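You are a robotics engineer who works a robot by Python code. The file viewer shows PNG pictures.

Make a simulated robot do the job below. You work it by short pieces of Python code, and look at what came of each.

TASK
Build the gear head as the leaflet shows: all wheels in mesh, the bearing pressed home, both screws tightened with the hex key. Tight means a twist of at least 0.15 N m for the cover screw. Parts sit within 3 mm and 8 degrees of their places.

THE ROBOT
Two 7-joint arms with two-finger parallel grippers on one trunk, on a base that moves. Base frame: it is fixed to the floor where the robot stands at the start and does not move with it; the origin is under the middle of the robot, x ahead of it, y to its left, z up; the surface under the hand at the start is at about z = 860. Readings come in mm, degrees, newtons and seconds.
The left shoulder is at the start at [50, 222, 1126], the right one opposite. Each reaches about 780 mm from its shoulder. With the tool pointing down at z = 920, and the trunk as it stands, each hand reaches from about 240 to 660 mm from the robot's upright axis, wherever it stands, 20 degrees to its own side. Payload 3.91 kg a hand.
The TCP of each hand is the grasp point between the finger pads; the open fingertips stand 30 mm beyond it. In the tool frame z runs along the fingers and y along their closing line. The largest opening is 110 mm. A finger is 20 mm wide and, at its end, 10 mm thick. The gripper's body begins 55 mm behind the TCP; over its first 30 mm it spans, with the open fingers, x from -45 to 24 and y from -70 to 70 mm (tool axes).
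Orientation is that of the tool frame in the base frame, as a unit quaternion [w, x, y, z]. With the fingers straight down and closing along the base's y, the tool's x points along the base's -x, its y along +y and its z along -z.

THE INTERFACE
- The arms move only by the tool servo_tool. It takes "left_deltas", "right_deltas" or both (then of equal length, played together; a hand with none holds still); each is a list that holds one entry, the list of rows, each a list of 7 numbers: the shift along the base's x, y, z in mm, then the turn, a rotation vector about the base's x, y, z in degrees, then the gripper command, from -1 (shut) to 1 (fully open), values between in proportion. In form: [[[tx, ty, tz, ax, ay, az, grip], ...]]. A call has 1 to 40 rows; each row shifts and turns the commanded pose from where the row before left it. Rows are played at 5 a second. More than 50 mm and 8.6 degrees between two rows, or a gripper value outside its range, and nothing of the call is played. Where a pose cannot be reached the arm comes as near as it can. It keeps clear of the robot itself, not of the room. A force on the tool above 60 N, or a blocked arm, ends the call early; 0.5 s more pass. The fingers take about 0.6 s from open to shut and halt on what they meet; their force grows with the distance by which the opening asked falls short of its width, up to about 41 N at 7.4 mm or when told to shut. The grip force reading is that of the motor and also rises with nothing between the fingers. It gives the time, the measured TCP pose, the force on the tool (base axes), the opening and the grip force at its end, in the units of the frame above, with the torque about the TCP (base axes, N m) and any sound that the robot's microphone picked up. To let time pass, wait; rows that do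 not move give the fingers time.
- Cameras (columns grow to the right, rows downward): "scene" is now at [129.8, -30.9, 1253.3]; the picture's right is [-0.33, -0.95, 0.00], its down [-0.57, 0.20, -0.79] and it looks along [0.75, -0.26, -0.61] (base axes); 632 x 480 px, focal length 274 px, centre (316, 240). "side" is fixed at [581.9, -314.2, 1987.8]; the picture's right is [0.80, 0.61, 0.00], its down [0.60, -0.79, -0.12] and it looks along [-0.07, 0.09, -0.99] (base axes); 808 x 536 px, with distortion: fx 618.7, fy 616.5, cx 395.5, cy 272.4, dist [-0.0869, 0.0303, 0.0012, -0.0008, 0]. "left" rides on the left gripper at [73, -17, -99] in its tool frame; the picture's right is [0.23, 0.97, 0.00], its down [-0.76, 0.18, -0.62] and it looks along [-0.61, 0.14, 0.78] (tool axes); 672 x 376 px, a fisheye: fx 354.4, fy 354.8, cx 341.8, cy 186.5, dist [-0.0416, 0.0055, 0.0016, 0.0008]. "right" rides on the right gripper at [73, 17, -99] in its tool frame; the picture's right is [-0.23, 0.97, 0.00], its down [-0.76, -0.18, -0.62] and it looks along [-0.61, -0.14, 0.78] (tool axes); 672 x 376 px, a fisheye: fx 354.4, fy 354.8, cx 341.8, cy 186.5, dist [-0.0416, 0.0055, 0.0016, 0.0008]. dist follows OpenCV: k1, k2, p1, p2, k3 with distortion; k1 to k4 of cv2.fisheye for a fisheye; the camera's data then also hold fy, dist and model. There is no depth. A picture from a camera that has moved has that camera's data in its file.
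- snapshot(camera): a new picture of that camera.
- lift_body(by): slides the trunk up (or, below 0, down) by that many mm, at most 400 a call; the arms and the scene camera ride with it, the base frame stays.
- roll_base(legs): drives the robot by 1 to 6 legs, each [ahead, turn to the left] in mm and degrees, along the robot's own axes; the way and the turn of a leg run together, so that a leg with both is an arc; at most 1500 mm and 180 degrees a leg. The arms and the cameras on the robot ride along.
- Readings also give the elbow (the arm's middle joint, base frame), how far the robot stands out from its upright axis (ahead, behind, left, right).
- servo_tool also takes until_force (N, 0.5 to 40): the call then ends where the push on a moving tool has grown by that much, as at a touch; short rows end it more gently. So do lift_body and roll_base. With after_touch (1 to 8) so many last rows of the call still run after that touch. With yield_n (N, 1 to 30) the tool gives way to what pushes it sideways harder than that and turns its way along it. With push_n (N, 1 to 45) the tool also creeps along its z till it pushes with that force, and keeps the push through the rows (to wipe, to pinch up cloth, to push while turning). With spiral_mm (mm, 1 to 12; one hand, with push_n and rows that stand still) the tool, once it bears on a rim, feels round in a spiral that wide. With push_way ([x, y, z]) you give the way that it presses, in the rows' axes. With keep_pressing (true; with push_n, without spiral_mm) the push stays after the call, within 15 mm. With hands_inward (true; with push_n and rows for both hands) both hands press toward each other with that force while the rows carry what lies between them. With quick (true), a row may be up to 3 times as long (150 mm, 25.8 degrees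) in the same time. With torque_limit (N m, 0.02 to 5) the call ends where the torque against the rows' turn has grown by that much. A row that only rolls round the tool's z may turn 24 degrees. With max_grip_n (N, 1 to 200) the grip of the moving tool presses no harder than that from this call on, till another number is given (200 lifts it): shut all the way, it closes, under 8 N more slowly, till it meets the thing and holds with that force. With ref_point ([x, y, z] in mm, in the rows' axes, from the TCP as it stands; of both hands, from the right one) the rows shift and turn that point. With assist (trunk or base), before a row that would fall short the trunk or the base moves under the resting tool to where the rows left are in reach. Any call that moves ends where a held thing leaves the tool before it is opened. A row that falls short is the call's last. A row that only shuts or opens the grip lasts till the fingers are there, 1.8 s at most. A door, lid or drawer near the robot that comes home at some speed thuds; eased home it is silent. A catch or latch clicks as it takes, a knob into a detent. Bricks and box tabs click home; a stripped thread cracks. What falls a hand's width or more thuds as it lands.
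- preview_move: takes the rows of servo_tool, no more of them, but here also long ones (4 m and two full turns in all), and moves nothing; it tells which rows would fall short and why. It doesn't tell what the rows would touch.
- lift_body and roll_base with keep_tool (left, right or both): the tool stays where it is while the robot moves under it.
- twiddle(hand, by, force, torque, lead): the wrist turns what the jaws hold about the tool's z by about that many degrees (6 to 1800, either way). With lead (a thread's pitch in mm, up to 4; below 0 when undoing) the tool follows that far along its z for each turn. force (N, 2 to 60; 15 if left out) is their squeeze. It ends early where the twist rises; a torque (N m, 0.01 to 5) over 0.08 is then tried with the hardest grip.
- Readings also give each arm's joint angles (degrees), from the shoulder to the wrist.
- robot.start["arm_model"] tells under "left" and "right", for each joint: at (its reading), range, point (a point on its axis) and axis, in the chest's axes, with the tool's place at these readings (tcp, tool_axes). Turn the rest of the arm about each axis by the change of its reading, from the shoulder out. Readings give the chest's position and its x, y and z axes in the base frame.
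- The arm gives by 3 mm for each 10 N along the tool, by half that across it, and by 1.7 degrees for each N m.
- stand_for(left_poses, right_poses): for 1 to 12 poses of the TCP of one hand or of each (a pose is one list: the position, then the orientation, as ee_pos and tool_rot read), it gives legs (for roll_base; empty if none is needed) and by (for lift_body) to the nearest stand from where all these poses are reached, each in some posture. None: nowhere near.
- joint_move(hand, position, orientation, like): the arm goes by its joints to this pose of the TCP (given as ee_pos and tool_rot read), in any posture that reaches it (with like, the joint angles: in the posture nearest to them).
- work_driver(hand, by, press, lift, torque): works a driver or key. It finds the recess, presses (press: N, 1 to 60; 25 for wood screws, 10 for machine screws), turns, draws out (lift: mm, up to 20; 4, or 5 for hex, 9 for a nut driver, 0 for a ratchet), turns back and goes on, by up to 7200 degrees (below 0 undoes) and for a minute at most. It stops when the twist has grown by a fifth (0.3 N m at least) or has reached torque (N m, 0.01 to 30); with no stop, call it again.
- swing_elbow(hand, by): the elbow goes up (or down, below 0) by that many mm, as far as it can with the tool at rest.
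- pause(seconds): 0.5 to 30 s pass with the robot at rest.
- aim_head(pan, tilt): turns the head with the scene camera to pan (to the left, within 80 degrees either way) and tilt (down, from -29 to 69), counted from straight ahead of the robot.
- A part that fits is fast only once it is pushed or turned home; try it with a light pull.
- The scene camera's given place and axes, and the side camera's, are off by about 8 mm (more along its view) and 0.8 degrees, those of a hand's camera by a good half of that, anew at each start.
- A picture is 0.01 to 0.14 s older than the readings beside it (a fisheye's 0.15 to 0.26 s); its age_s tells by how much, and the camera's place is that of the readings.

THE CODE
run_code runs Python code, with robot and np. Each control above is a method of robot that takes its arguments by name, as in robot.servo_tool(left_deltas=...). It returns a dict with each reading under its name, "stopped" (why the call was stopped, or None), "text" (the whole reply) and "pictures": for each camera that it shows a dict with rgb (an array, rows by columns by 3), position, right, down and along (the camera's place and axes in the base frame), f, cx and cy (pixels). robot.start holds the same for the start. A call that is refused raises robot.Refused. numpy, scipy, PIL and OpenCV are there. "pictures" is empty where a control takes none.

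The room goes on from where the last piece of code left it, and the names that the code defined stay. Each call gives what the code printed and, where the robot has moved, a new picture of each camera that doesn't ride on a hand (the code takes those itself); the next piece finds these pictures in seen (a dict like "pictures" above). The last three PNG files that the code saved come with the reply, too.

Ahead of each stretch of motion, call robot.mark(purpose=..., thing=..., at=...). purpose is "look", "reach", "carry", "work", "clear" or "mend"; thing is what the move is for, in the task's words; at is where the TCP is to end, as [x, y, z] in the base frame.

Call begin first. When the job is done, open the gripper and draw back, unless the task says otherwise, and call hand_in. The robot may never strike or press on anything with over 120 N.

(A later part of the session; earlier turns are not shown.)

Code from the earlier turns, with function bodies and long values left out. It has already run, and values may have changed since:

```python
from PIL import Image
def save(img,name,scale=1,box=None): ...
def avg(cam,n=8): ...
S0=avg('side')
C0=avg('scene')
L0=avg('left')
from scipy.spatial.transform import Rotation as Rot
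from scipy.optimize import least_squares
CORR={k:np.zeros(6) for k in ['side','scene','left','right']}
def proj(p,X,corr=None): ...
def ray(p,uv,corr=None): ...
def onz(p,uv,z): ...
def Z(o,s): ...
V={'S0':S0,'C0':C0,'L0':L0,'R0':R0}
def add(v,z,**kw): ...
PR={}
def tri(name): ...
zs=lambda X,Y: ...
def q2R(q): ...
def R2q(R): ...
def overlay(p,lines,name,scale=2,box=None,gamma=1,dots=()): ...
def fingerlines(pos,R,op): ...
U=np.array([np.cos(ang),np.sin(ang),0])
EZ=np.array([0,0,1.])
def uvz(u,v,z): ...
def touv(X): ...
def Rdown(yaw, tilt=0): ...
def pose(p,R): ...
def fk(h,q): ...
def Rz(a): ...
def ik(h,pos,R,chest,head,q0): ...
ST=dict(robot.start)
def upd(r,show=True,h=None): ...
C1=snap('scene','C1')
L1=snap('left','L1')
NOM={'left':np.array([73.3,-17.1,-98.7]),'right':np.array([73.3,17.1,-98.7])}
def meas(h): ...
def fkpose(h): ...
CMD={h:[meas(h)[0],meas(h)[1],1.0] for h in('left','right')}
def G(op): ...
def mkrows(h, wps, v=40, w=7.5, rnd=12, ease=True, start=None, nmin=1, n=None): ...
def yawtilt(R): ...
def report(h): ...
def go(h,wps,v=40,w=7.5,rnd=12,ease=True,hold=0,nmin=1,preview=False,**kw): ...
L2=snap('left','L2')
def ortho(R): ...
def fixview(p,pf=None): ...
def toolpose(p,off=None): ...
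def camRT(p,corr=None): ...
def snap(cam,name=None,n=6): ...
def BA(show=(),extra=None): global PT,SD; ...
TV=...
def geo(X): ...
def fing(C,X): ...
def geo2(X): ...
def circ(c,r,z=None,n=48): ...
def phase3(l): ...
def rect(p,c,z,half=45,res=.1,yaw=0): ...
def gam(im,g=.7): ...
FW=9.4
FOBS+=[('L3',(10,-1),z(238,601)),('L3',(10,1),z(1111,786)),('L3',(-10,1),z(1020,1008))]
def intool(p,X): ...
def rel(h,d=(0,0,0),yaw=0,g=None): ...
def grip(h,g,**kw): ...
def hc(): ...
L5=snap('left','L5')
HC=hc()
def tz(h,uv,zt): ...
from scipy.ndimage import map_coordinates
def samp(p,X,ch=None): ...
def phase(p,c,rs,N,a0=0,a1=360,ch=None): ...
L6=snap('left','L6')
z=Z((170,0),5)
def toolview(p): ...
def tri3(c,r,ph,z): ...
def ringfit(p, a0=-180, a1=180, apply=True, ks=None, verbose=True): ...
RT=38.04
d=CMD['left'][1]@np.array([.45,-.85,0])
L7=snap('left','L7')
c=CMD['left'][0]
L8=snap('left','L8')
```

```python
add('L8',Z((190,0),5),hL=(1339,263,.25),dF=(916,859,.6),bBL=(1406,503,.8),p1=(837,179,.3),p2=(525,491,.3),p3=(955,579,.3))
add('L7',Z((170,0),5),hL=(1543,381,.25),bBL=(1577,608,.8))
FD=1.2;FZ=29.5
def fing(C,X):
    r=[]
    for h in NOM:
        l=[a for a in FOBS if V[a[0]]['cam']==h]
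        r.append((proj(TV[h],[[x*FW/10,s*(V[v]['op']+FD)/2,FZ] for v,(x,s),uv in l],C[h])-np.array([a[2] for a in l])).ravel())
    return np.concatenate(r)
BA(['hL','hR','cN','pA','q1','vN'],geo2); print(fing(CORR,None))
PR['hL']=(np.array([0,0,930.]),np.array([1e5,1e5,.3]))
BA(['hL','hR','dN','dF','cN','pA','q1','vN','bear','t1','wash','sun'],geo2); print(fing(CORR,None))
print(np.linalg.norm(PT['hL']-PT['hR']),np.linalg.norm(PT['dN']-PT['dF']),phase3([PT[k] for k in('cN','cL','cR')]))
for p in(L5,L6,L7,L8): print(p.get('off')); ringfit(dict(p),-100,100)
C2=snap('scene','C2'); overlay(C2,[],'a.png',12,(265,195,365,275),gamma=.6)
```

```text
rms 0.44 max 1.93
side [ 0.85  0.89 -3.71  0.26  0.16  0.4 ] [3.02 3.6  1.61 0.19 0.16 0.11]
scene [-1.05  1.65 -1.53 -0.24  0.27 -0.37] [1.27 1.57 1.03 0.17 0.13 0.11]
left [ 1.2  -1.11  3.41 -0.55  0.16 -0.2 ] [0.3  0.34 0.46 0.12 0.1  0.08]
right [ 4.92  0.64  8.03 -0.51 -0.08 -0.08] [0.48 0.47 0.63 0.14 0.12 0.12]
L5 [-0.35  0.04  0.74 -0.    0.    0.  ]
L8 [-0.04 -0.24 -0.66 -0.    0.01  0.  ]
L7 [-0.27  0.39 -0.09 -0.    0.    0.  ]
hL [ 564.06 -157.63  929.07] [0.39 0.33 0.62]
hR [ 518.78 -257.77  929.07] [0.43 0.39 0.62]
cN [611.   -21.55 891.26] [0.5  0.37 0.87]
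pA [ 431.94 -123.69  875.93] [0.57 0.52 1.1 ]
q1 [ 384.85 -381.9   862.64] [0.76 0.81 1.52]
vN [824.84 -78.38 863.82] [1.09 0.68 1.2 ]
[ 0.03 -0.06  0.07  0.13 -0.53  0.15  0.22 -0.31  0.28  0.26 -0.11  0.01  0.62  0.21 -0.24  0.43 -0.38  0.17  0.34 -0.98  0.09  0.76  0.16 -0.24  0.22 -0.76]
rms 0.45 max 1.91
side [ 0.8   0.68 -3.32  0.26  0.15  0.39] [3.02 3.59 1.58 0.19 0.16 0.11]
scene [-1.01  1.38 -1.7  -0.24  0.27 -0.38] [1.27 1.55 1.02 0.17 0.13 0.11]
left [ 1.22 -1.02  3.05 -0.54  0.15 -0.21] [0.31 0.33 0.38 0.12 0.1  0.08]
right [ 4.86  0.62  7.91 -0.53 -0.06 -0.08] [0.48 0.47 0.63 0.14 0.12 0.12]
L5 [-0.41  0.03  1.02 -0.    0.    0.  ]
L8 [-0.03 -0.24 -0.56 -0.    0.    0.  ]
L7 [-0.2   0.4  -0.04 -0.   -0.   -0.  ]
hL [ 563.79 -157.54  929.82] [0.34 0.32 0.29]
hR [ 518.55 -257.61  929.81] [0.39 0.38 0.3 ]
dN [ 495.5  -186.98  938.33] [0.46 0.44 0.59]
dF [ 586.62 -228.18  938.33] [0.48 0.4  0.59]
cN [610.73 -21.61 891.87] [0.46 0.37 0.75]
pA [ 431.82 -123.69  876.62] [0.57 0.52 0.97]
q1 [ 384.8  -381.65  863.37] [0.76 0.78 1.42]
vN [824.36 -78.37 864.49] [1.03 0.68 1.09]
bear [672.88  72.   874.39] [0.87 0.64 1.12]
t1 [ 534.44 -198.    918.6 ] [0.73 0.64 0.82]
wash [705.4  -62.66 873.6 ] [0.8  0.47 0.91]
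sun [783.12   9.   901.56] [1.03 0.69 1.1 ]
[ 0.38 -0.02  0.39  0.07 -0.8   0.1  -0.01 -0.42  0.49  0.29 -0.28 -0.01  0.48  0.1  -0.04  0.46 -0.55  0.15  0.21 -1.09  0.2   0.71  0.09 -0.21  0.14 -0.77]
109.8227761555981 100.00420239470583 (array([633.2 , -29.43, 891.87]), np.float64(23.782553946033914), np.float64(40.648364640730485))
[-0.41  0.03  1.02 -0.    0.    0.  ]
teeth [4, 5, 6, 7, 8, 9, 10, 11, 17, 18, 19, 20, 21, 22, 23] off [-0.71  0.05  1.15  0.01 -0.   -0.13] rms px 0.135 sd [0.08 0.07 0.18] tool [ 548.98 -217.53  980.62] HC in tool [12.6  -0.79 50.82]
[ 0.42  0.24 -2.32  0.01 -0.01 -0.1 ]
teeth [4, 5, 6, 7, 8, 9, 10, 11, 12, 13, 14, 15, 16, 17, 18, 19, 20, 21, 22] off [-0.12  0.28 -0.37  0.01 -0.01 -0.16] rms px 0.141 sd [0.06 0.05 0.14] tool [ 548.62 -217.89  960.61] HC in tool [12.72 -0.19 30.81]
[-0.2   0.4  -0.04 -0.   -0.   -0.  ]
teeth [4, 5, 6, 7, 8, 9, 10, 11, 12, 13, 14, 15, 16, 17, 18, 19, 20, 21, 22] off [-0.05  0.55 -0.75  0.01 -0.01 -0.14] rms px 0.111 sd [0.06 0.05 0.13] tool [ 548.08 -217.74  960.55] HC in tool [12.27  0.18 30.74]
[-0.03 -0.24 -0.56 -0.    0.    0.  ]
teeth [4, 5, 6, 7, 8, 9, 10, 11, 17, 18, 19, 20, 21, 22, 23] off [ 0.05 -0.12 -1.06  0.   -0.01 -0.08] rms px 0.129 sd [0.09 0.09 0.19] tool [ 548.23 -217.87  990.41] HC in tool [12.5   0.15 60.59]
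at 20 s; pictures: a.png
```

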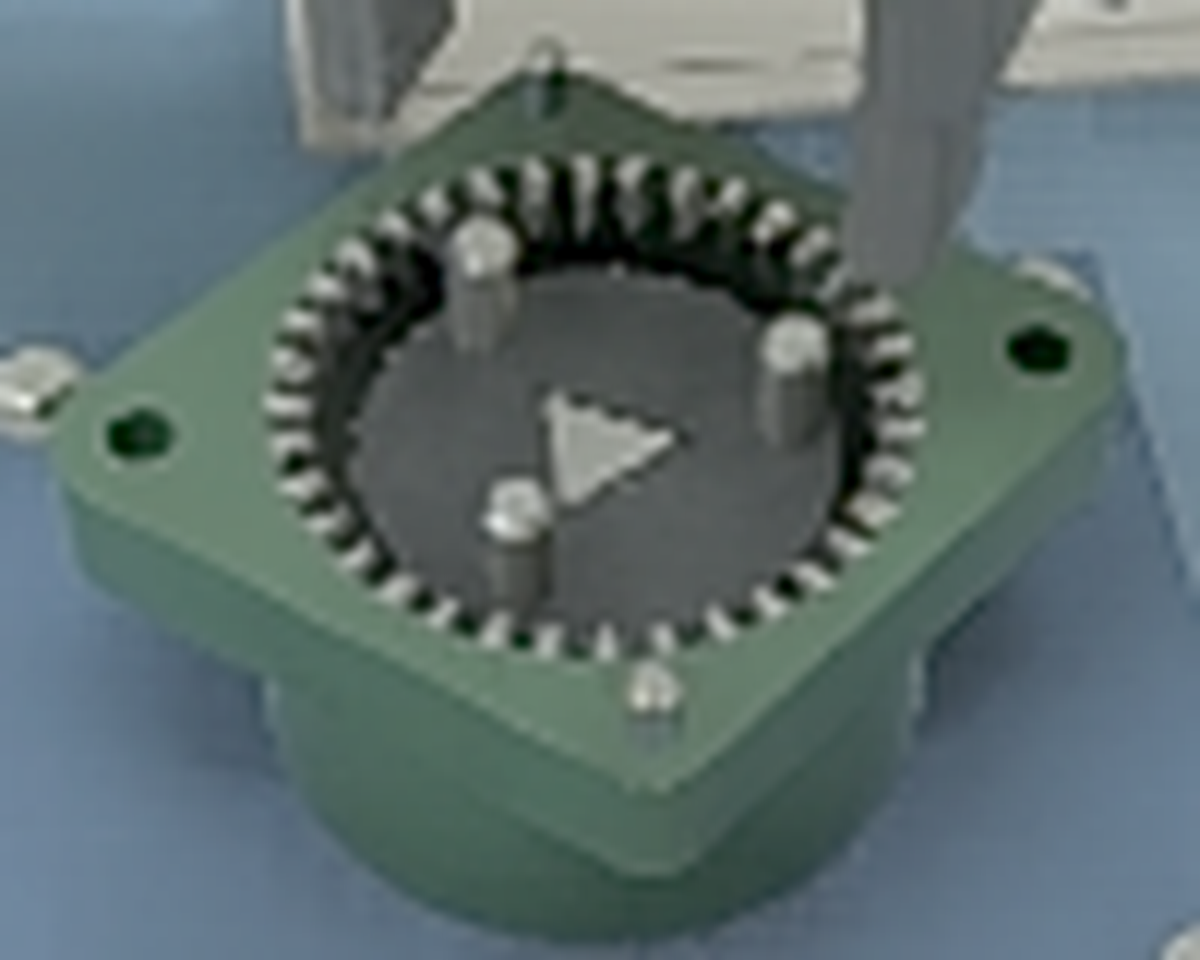

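```python
add('C2',Z((265,195),12),p1=(519,504),p2=(797,343),p3=(484,240),hL=(138,434),hR=(1038,348),dN=(655,686))
def geo3(X): return np.r_[geo2(X),(X['p1'][2]-X['p2'][2])/.1,(X['p1'][2]-X['p3'][2])/.1]
BA(['p1','p2','p3','lTL','pA','pB'],geo3); HC=hc(); print(HC,phase3([PT[k] for k in('p1','p2','p3')]))
pC=onz(S0,zs(127,345),876.5); print(pC,touv(pC),touv(PT['lTL']))
for n,c in(('A',PT['pA']),('B',PT['pB']),('C',pC)):
    print(n,[(v,phase(V[v],c,[10.5,11.5,12.5],12)) for v in(('S0','R0','C1') if n!='C' else('S0',))])
print('wedge',[touv(onz(L2,Z((0,0),2)(*a),860)) for a in((182,296),(204,425))])
ims=[rect(S0,c,876.5,half=20) for c in(PT['pA'],PT['pB'],pC)]
Image.fromarray(gam(np.hstack(ims))).save('a.png')
save(C0['rgb'],'b.png',8,(0,70,150,210))
def chestpose(): return np.array(ST['chest position']),ST['robot x, y, heading'][2]
def segdist(a,b,p):
    t=np.clip((p-a)@(b-a)/((b-a)@(b-a)),0,1); return np.linalg.norm(a+t*(b-a)-p)
edge=[uvz(688,66,862)+(PT['lTL']-uvz(688,66,862))*t for t in np.linspace(0,1,30)]
for yaw in(-70,-80,-90,-100):
  for tl in(25,30,35):
    R=Rdown(yaw,tl); q,e,pts=ik('left',pC-27*R[:,2],R,*chestpose(),np.array([85,33,-85,60,88,-60,0.]))
    print(yaw,tl,q.round(0),round(e,1),touv(pts[5]).round(0),'forearm',round(min(segdist(pts[3],pts[5],x) for x in edge)),'reach',round(np.linalg.norm(pts[5]-pts[1])))
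```

```text
rms 0.44 max 1.91
side [ 0.84  0.67 -3.38  0.26  0.15  0.4 ] [3.01 3.59 1.57 0.19 0.16 0.11]
scene [-1.12  1.28 -1.79 -0.24  0.27 -0.38] [1.16 1.42 0.97 0.17 0.13 0.11]
left [ 1.22 -1.02  3.07 -0.54  0.15 -0.21] [0.3  0.33 0.38 0.12 0.1  0.08]
right [ 4.86  0.63  7.9  -0.53 -0.06 -0.08] [0.48 0.47 0.63 0.14 0.12 0.12]
L8 [-0.01 -0.23 -0.62 -0.    0.   -0.  ]
L7 [-0.2   0.4  -0.05 -0.   -0.   -0.  ]
C2 [ 0.08  0.11  0.11  0.   -0.    0.  ]
p1 [ 526.96 -188.72  935.59] [0.5  0.4  1.32]
p2 [ 530.74 -230.14  935.59] [0.53 0.67 1.32]
p3 [ 564.72 -205.86  935.59] [0.74 0.5  1.32]
lTL [ 794.13 -287.51 1123.78] [1.06 0.93 1.22]
pA [ 431.79 -123.69  876.63] [0.57 0.52 0.97]
pB [ 319.53 -391.84  876.63] [0.72 0.8  0.97]
[ 541.1  -207.59  929.83] (array([ 540.81, -208.24,  935.59]), np.float64(24.0220558410017), np.float64(5.4489999563312885))
[ 876.92 -353.52  876.5 ] [944.61  40.97 876.5 ] [ 841.93   66.81 1123.78]
A [('S0', (5.16, 21.4)), ('R0', (5.75, 8.8)), ('C1', (5.57, 13.8))]
B [('S0', (16.23, 8.5)), ('R0', (16.45, 4.7)), ('C1', (17.05, 6.7))]
C [('S0', (15.9, 6.2))]
wedge [array([693.49,  66.11, 860.  ]), array([764.03,  65.8 , 860.  ])]
-70 25 [ 83.  29. -86.  43.  88. -61.  -7.] 0.0 [ 880.  106. 1073.] forearm 67 reach 560
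-70 30 [ 82.  34. -86.  51.  87. -55.  -4.] 0.0 [ 869.  118. 1064.] forearm 74 reach 546
-70 35 [ 80.  37. -85.  57.  85. -49.  -1.] 0.0 [ 857.  130. 1054.] forearm 80 reach 534
-80 25 [ 82.  27. -83.  36.  93. -63. -23.] 0.0 [ 893.  117. 1073.] forearm 80 reach 569
-80 30 [ 80.  32. -82.  45.  93. -58. -21.] 0.0 [ 883.  131. 1064.] forearm 90 reach 557
-80 35 [ 78.  36. -81.  51.  93. -52. -20.] 0.0 [ 874.  144. 1054.] forearm 100 reach 546
-90 25 [ 82.  23. -79.  25.  96. -67. -41.] 0.0 [ 907.  125. 1073.] forearm 88 reach 580
-90 30 [ 80.  29. -78.  35.  97. -63. -39.] 0.0 [ 900.  140. 1064.] forearm 103 reach 570
-90 35 [ 77.  33. -76.  41.  99. -58. -39.] 0.0 [ 893.  154. 1054.] forearm 116 reach 562
-100 25 [ 84.  15. -75.   8.  98. -72. -62.] 5.3 [ 916.  131. 1073.] forearm 86 reach 587
-100 30 [ 82.  19. -73.  14. 101. -70. -62.] 0.0 [ 917.  146. 1064.] forearm 104 reach 586
-100 35 [ 79.  26. -71.  25. 103. -66. -59.] 0.0 [ 914.  162. 1054.] forearm 124 reach 580
at 20 s; pictures: a.png, b.png
```

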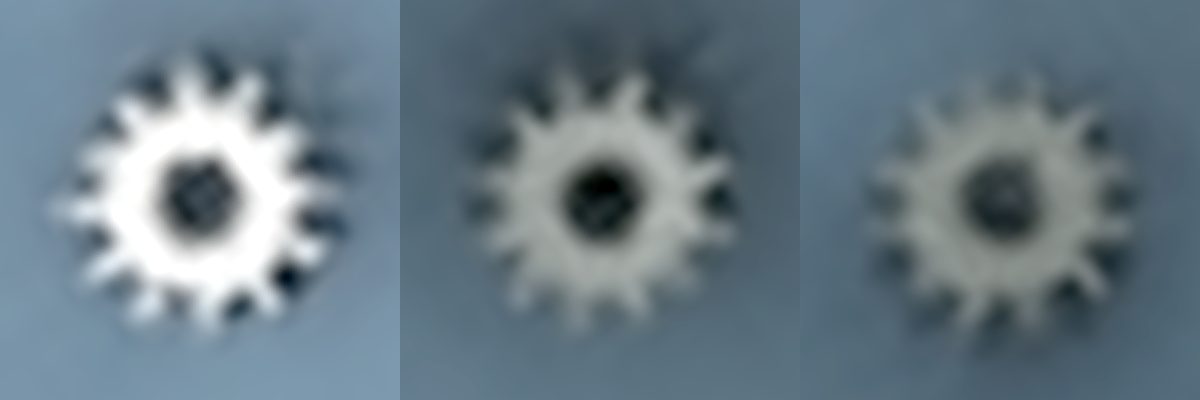

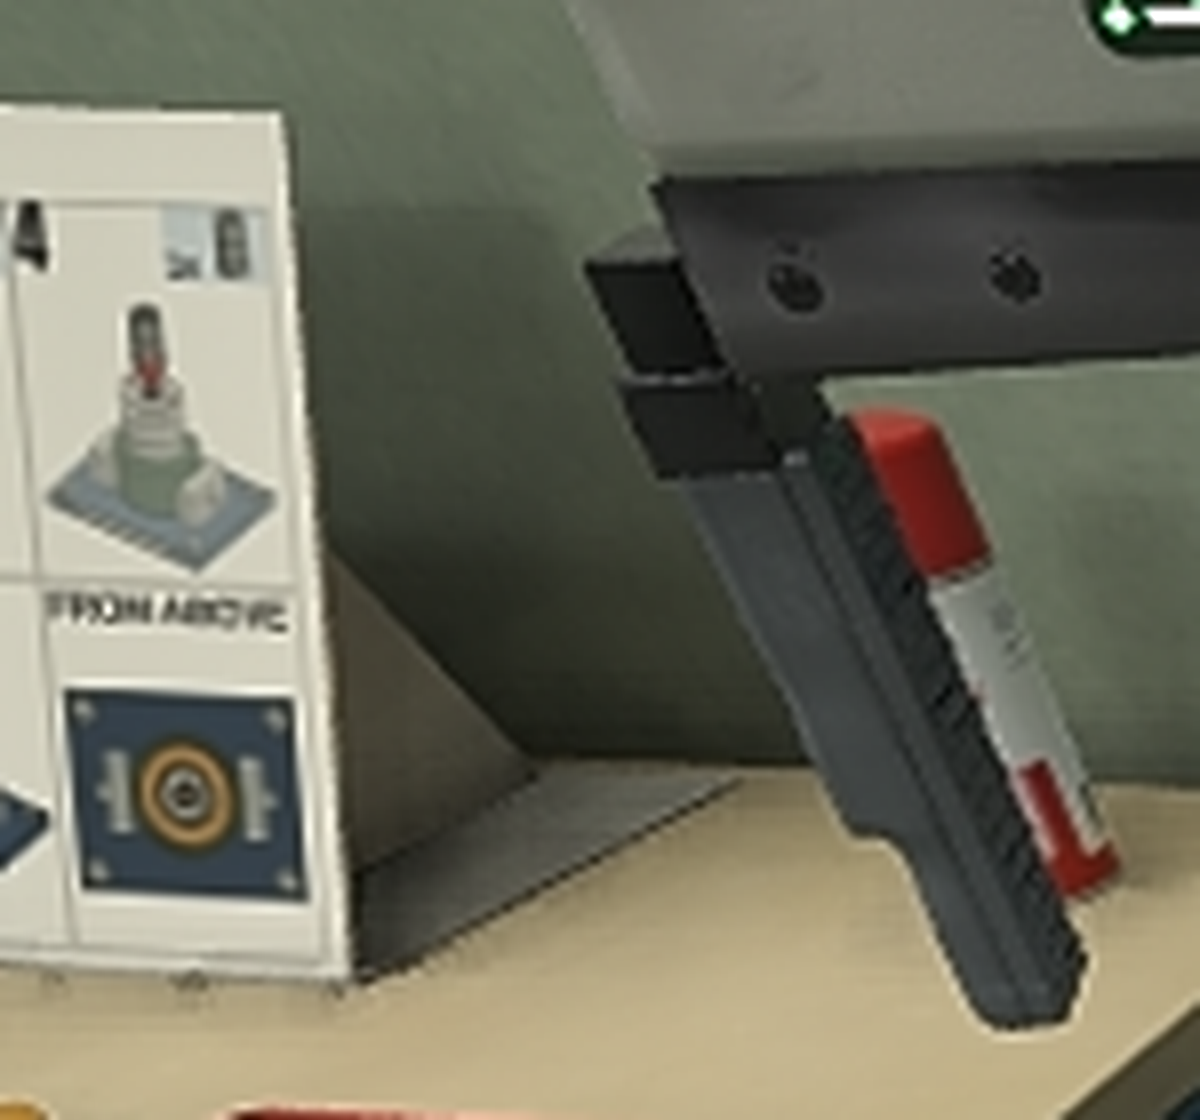

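```python
def hd(a): return np.array([np.cos(np.radians(a)),np.sin(np.radians(a)),0])
RC=Rdown(-89.1,30); TC=pC-1.8*hd(-89.1)-10.5*EZ-RC@np.array([10,0,30.])
pre=TC+uvz(-14,38,36)
wp=[(uvz(640,170,1000),Rdown(-62,6),G(50)),(uvz(800,190,985),Rdown(-78,22),G(44)),(uvz(900,150,960),RC,G(42)),(pre,RC,G(42))]
print(TC,touv(pre))
def checkpath(h,wp,**kw):
    rows,end=mkrows(h,wp,**kw); p,R,_=CMD[h]; q=np.array(ST[h+'_joint angles'])
    for r in rows:
        p=p+r[:3]; R=Rot.from_rotvec(np.radians(r[3:6])).as_matrix()@R
        q,e,pts=ik(h,p,R,*chestpose(),q)
        body=[p+R@np.array([x,y,z]) for x in(-45,24) for y in(-75,75) for z in(-55,-90,-130)]+[p+R@np.array([0,y,30]) for y in(-40,40)]
        print(touv(p).round(0),q.round(0),round(e,1),'fore',round(min(segdist(pts[3],pts[5],x) for x in edge)),'body',round(min(np.linalg.norm(b-x) for x in edge for b in body)))
checkpath('left',wp,rnd=20); go('left',wp+[(TC,)],rnd=20,preview=True)
```

```text
[ 876.79 -345.39  896.98] [927.13  86.33 932.98]
[594.  41. 992.] [103.  39. -93. 117. 100. -90.  72.] 0.0 fore 239 body 110
[603.  66. 994.] [103.  45. -93. 120. 100. -90.  68.] 0.0 fore 239 body 110
[616. 102. 996.] [103.  53. -93. 123.  98. -90.  62.] 0.0 fore 237 body 116
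[629. 137. 998.] [104.  61. -93. 126.  97. -91.  54.] 0.0 fore 240 body 129
[648. 165. 999.] [104.  68. -93. 126.  96. -90.  45.] 0.0 fore 242 body 126
[681. 175. 996.] [103.  70. -93. 121.  93. -87.  35.] 0.0 fore 231 body 109
[718. 180. 993.] [101.  71. -93. 115.  91. -82.  24.] 0.0 fore 217 body 92
[756. 184. 989.] [100.  71. -93. 108.  91. -77.  14.] 0.0 fore 207 body 86
[793. 187. 985.] [ 98.  70. -93. 100.  92. -73.   3.] 0.0 fore 200 body 74
[828. 178. 978.] [ 95.  66. -92.  91.  95. -68.  -7.] 0.0 fore 188 body 58
[862. 165. 969.] [ 92.  61. -91.  81.  99. -65. -17.] 0.0 fore 175 body 50
[893. 148. 960.] [ 89.  55. -89.  69. 102. -63. -27.] 0.0 fore 165 body 54
[912. 120. 947.] [ 88.  47. -89.  60. 104. -62. -30.] 0.0 fore 143 body 47
[922.  98. 938.] [ 87.  42. -89.  54. 104. -62. -32.] 0.0 fore 125 body 35
[927.  86. 933.] [ 86.  39. -89.  50. 104. -61. -33.] 0.0 fore 117 body 36
16 every row is in reach
at 20 s; pictures: scene, side
```

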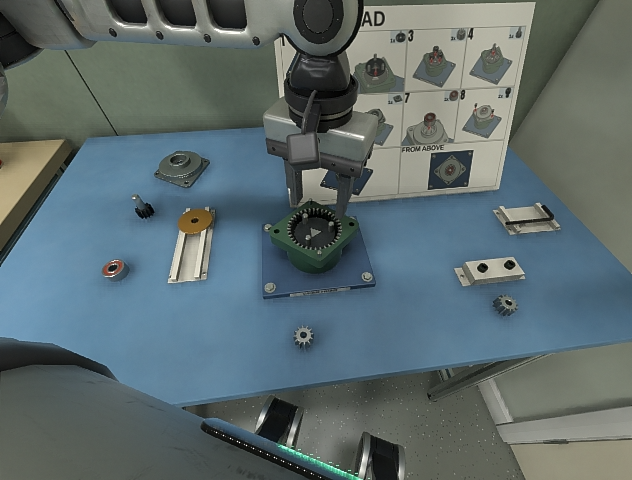

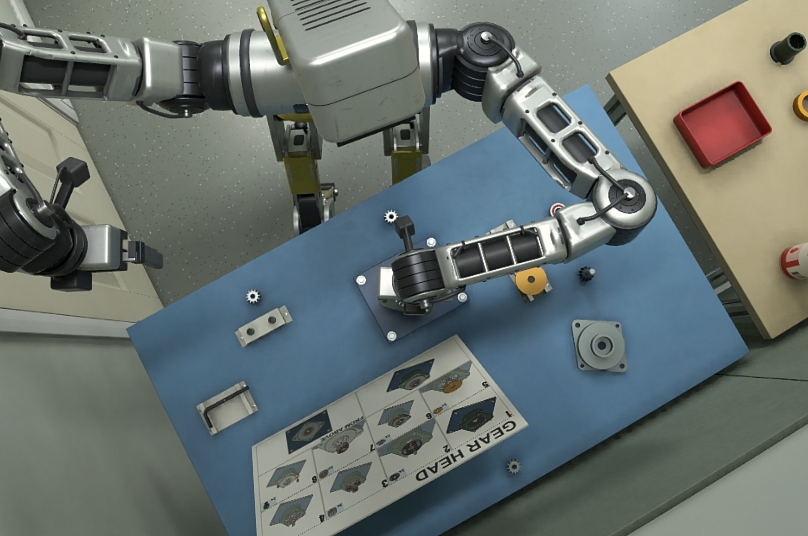

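```python
def vline(l):
    A=[];b=[]
    for p,uv in l:
        t,d=ray(p,uv); n=np.array([-d[1],d[0]]); n/=np.linalg.norm(n); A.append(n); b.append(n@t[:2])
    x,res,_,_=np.linalg.lstsq(np.array(A),np.array(b),rcond=None); return touv(np.r_[x,0]),res
print(vline([(C0,(205,140)),(C1,(102,111)),(S0,(790,372)),(L1,(660,203))]))
for u in(1000,1020,1040,1060):
    o=[]
    for p,uv in((S0,(640,536)),(C0,(300,61)),(C0,(560,65))):
        t,d=ray(p,uv); o.append((t+d*(u-t@U)/(d@U))[2])
    print(u,np.array(o))
overlay(S0,[],'a.png',4,(480,300,808,536),gamma=.6)
overlay(C0,[],'b.png',4,(170,30,420,200),gamma=.6)
```

```text
(array([983.05, 462.63,   0.  ]), array([2.53]))
1000 [1235.99 1184.02 1186.04]
1020 [1191.43 1182.44 1184.5 ]
1040 [1146.87 1180.85 1182.96]
1060 [1102.31 1179.27 1181.42]
at 20 s; pictures: a.png, b.png
```

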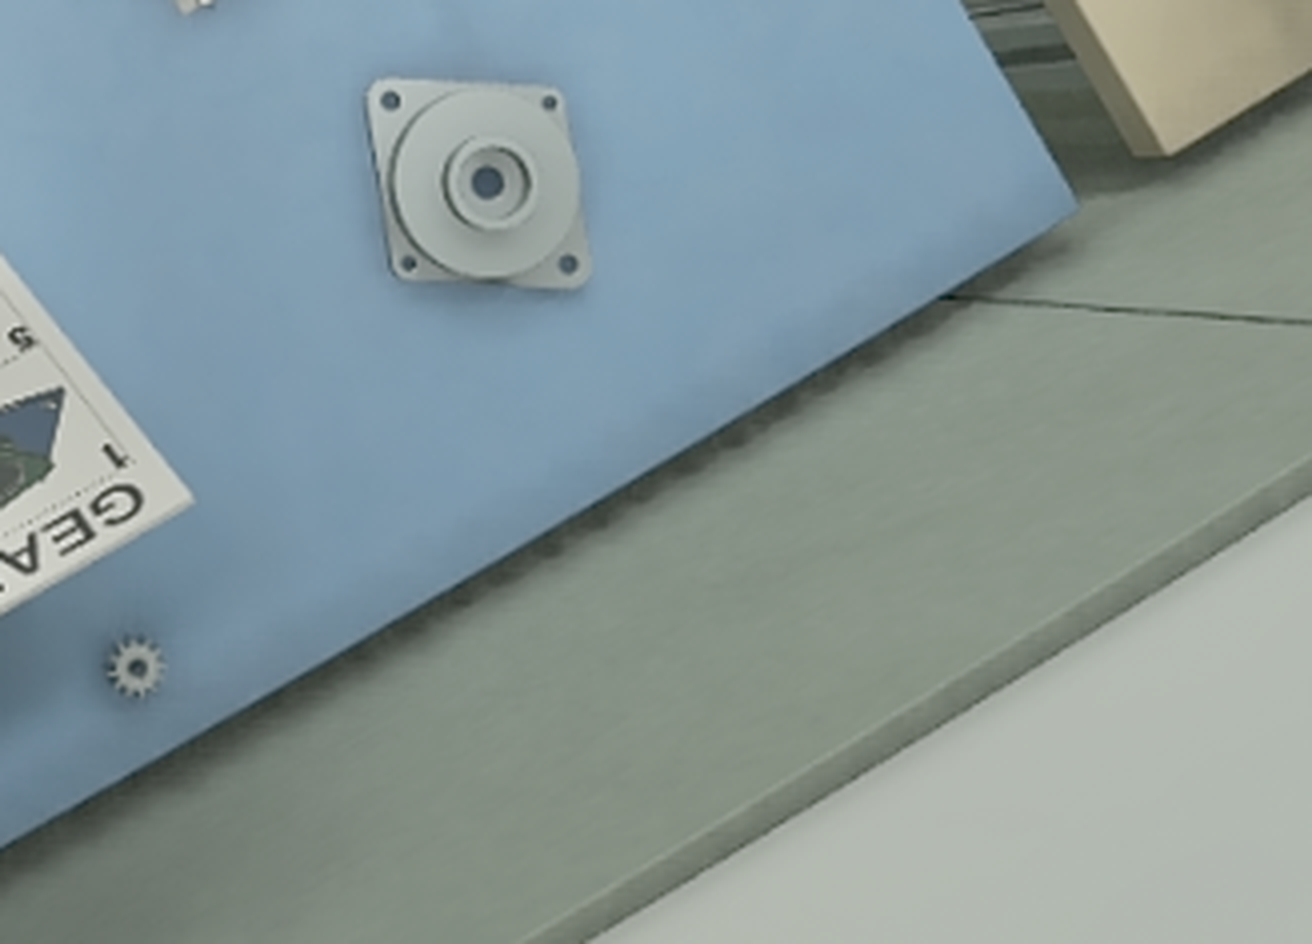

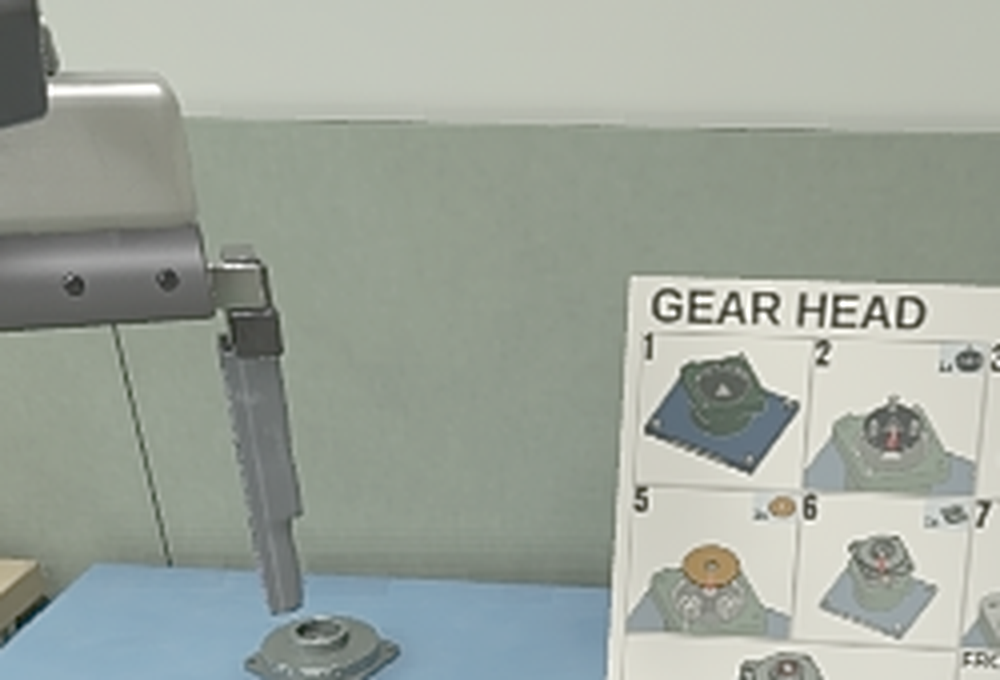

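```python
a=Z((480,300),4); b=Z((170,30),4)
def darkest(p,uv,axis):
    g=p['rgb'].astype(float).mean(2); s=np.arange(-4,4.01,.1); u,v=uv
    I=np.mean([map_coordinates(g,[v+(s if axis else 0*s+k),u+(0*s+k if axis else s)],order=3) for k in(-1,0,1)],0); o=s[I.argmin()]
    return (u,v+o) if axis else (u+o,v)
l=[(S0,darkest(S0,a(1100,309),1)),(S0,darkest(S0,a(1280,321),1)),(C0,darkest(C0,b(120,350),0)),(C0,darkest(C0,b(164,540),0)),(C1,darkest(C1,(102,111),0)),(C1,darkest(C1,(112,127),0)),(L1,darkest(L1,(660,203),0))]
print([x[1] for x in l]); print(vline(l))
print(touv(onz(S0,a(940,297),860)),touv(onz(S0,a(2,846),860)))
for u in(985,1000,1015):
    o=[]
    for p,uv in((S0,a(900,708)),(S0,a(900,745)),(C0,b(500,124))):
        t,d=ray(p,uv); o.append((t+d*(u-t@U)/(d@U))[2])
    print(u,np.array(o))
# gripper body outline from the start pictures
p,R=toolpose(L0)
def box(p,R,x,y,z):
    L=[]
    for zz in z: L.append([p+R@np.array([xx,yy,zz]) for xx,yy in((x[0],y[0]),(x[1],y[0]),(x[1],y[1]),(x[0],y[1]),(x[0],y[0]))])
    return L
overlay(C0,box(p,R,(-45,24),(-70,70),(-55,-85)),'a.png',6,(40,0,270,210),gamma=.6)
overlay(S0,box(p,R,(-45,24),(-70,70),(-55,-85)),'b.png',8,(390,0,540,160),gamma=.6)
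p,R=toolpose(L8)
overlay(C2,box(p,R,(-45,24),(-70,70),(-55,-85)),'c.png',6,(230,0,410,230),gamma=.6)
```

```text
[(754.5, np.float64(376.85)), (799.5, np.float64(379.85)), (np.float64(199.4), 117.0), (np.float64(210.6), 164.5), (np.float64(102.2), 111), (np.float64(112.0), 127), (np.float64(656.8), 203)]
(array([1001.73,  473.34,    0.  ]), array([1.07]))
[987.89 451.91 860.  ] [987.27 -49.57 860.  ]
985 [1222.52 1244.77 1186.09]
1000 [1186.93 1210.21 1184.92]
1015 [1151.34 1175.65 1183.74]
at 20 s; pictures: a.png, b.png, c.png
```

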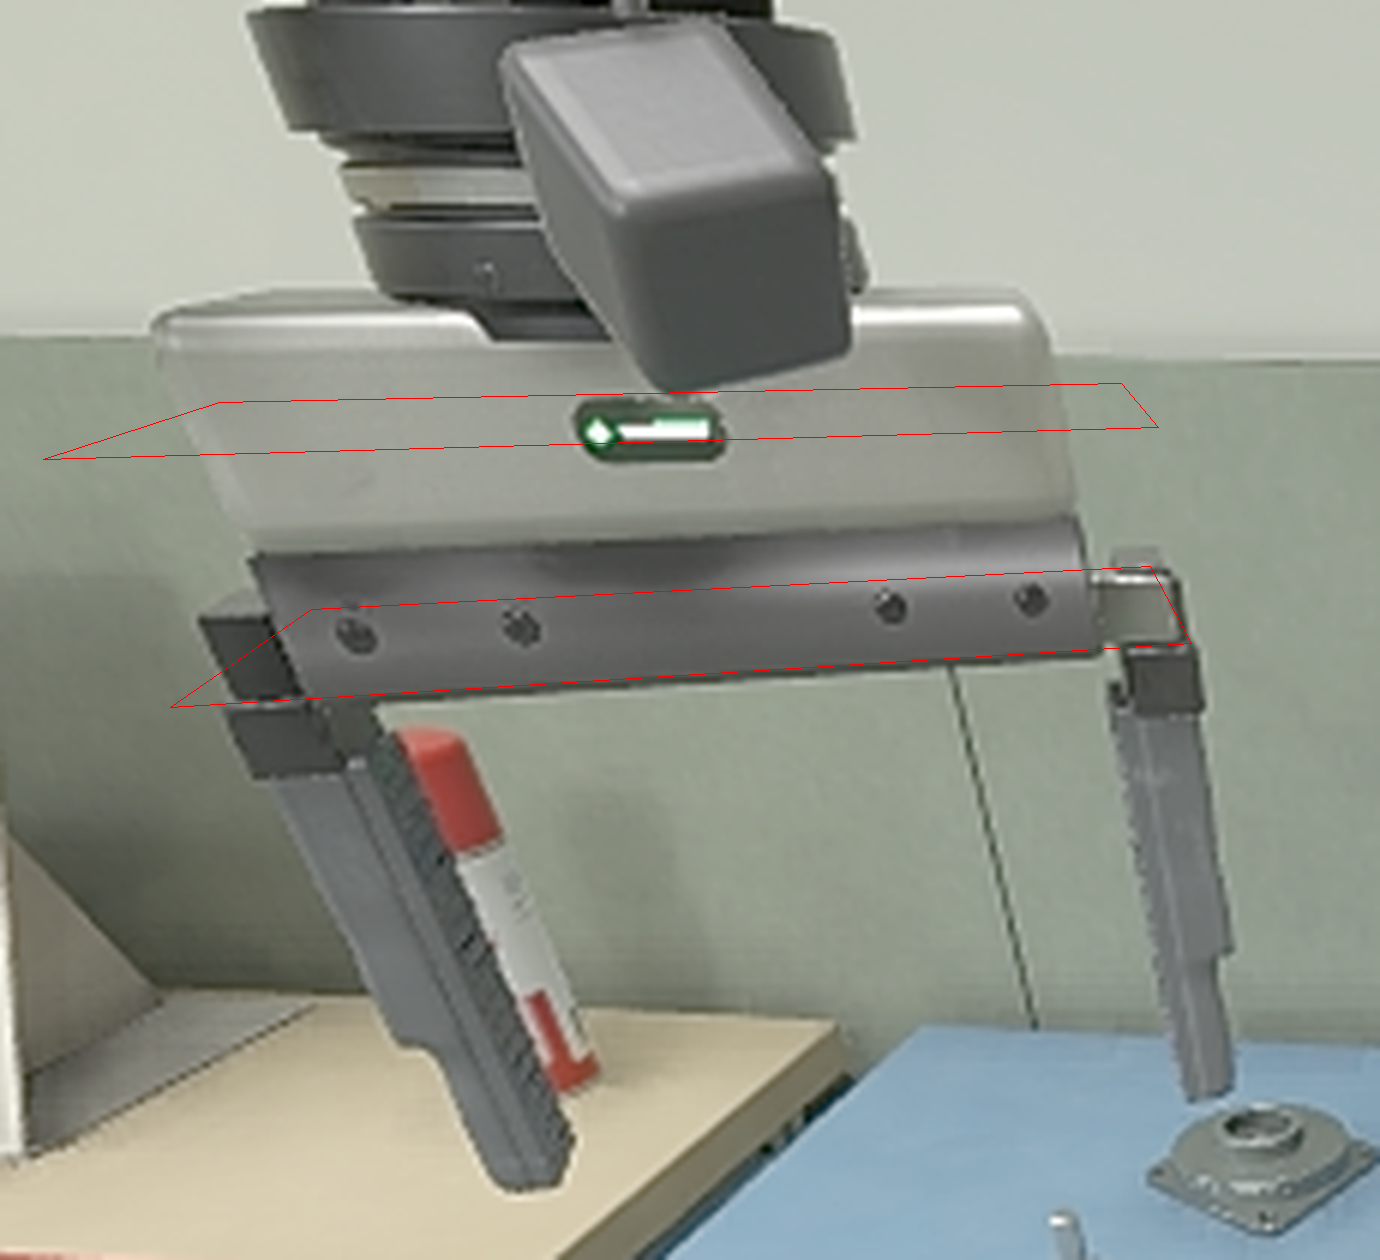

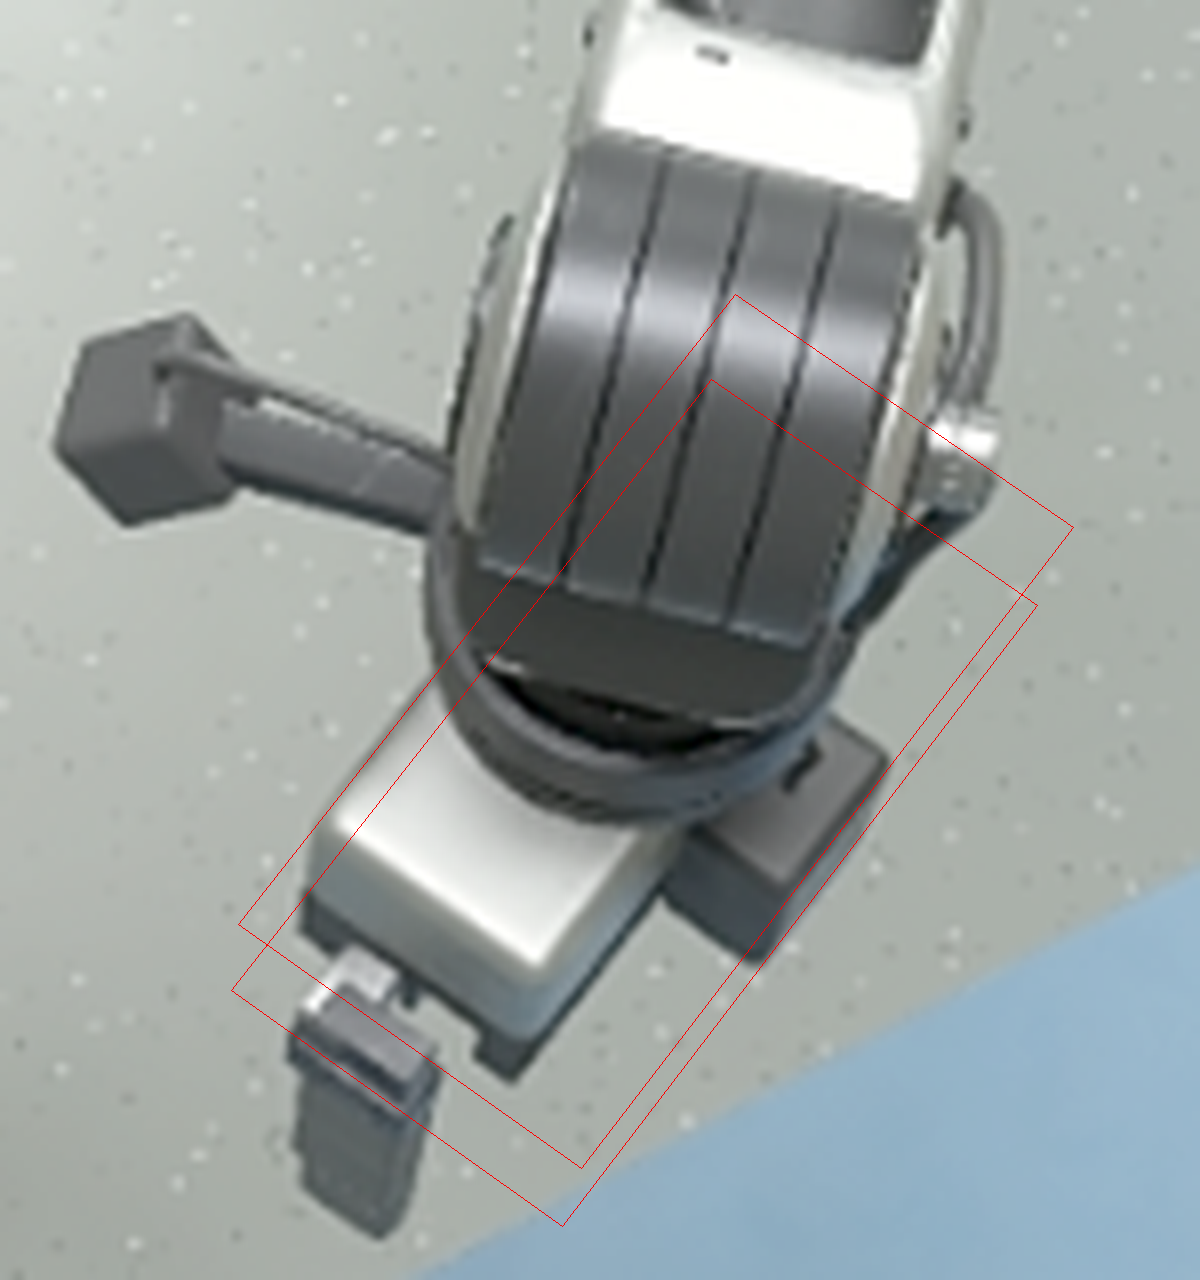

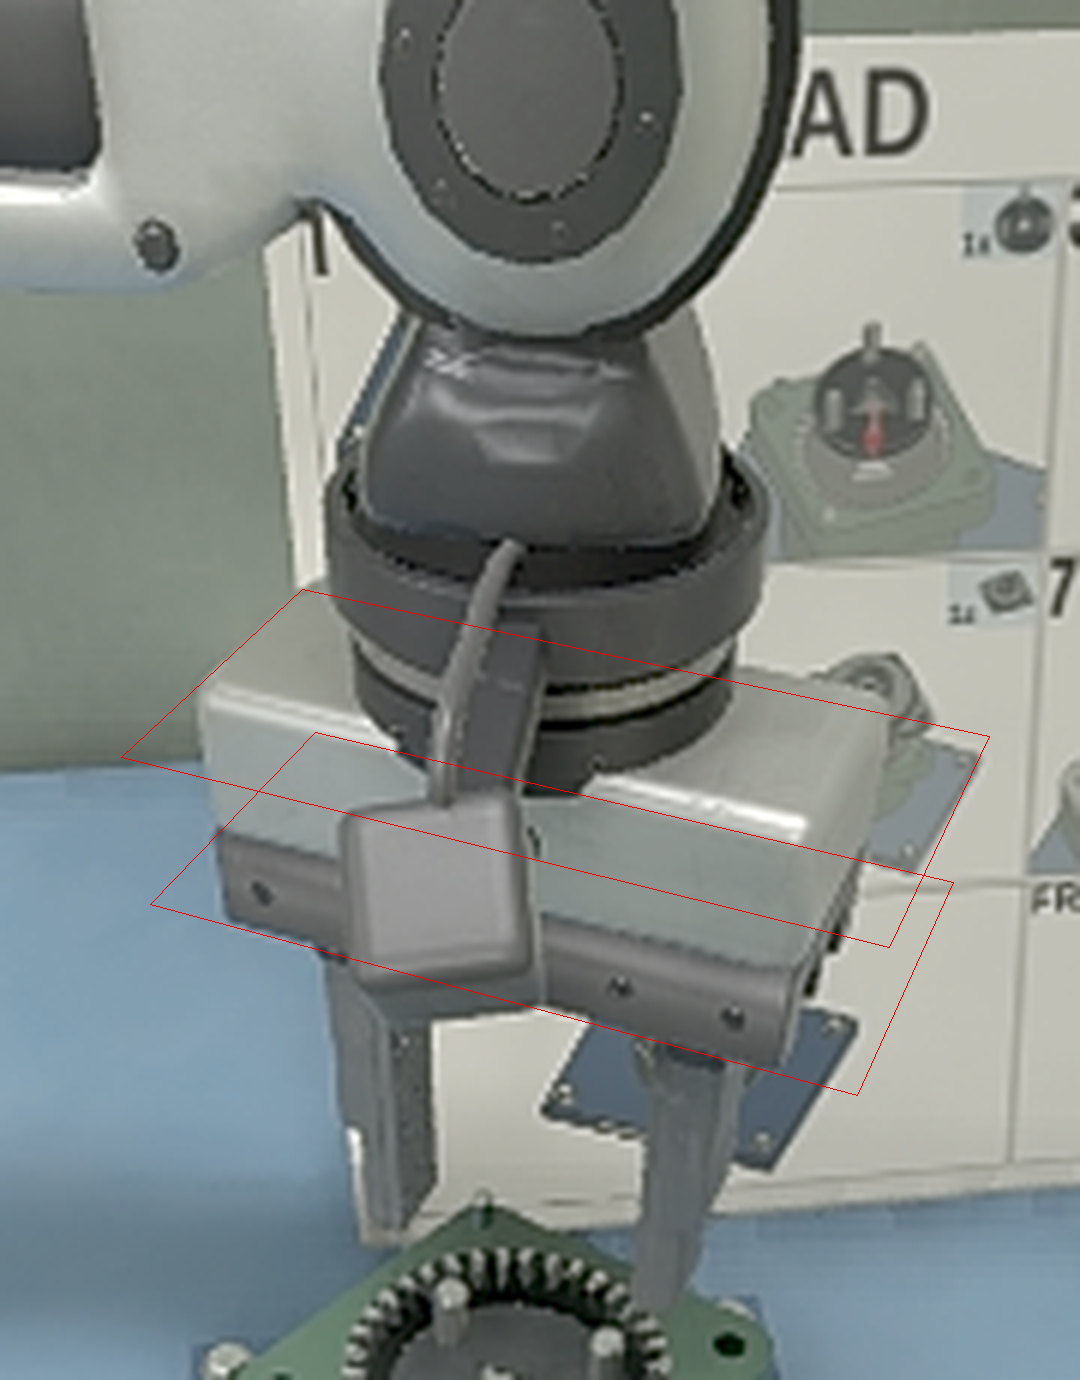

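```python
robot.mark(purpose='reach',thing='planet wheel behind the leaflet',at=[float(a) for a in TC])
go('left',wp,rnd=20,v=36)
L9=snap('left','L9')
overlay(L9,[circ(pC,13.8),circ(pC,13.8,860)],'a.png',2,gamma=.7)
overlay(L9,[],'b.png',8,(270,60,430,200),gamma=.7,dots=[pC])
```

```text
clock: 23.8 | left_ee_pos: [878.8, -305.3, 931.0] | left_tool_rot: [0.184, 0.677, 0.689, -0.181] | left_wrist_force: [0.1, 0.0, 0.5] | left_wrist_torque: [-0.03, 0.0, -0.01] | left_opening: 40.9 | left_gripper_force: 0.1 | left_joint angles: [85.5, 39.4, -87.3, 49.9, 103.2, -61.6, -32.8] | left joints allow a turn about the tool's z of: [140.0, -210.0] | robot x, y, heading: [229.4, 0.2, -49.9] | chest position: [229.1, 0.7, 1127.3]
  cmd [ 879.77 -305.    932.98] meas-cmd [-0.97 -0.3  -1.98] fk-cmd [ 0.79  0.17 -0.9 ] rot [0.08 0.02 0.1 ] yaw -89.0
at 24 s; pictures: scene, side, a.png, b.png
```

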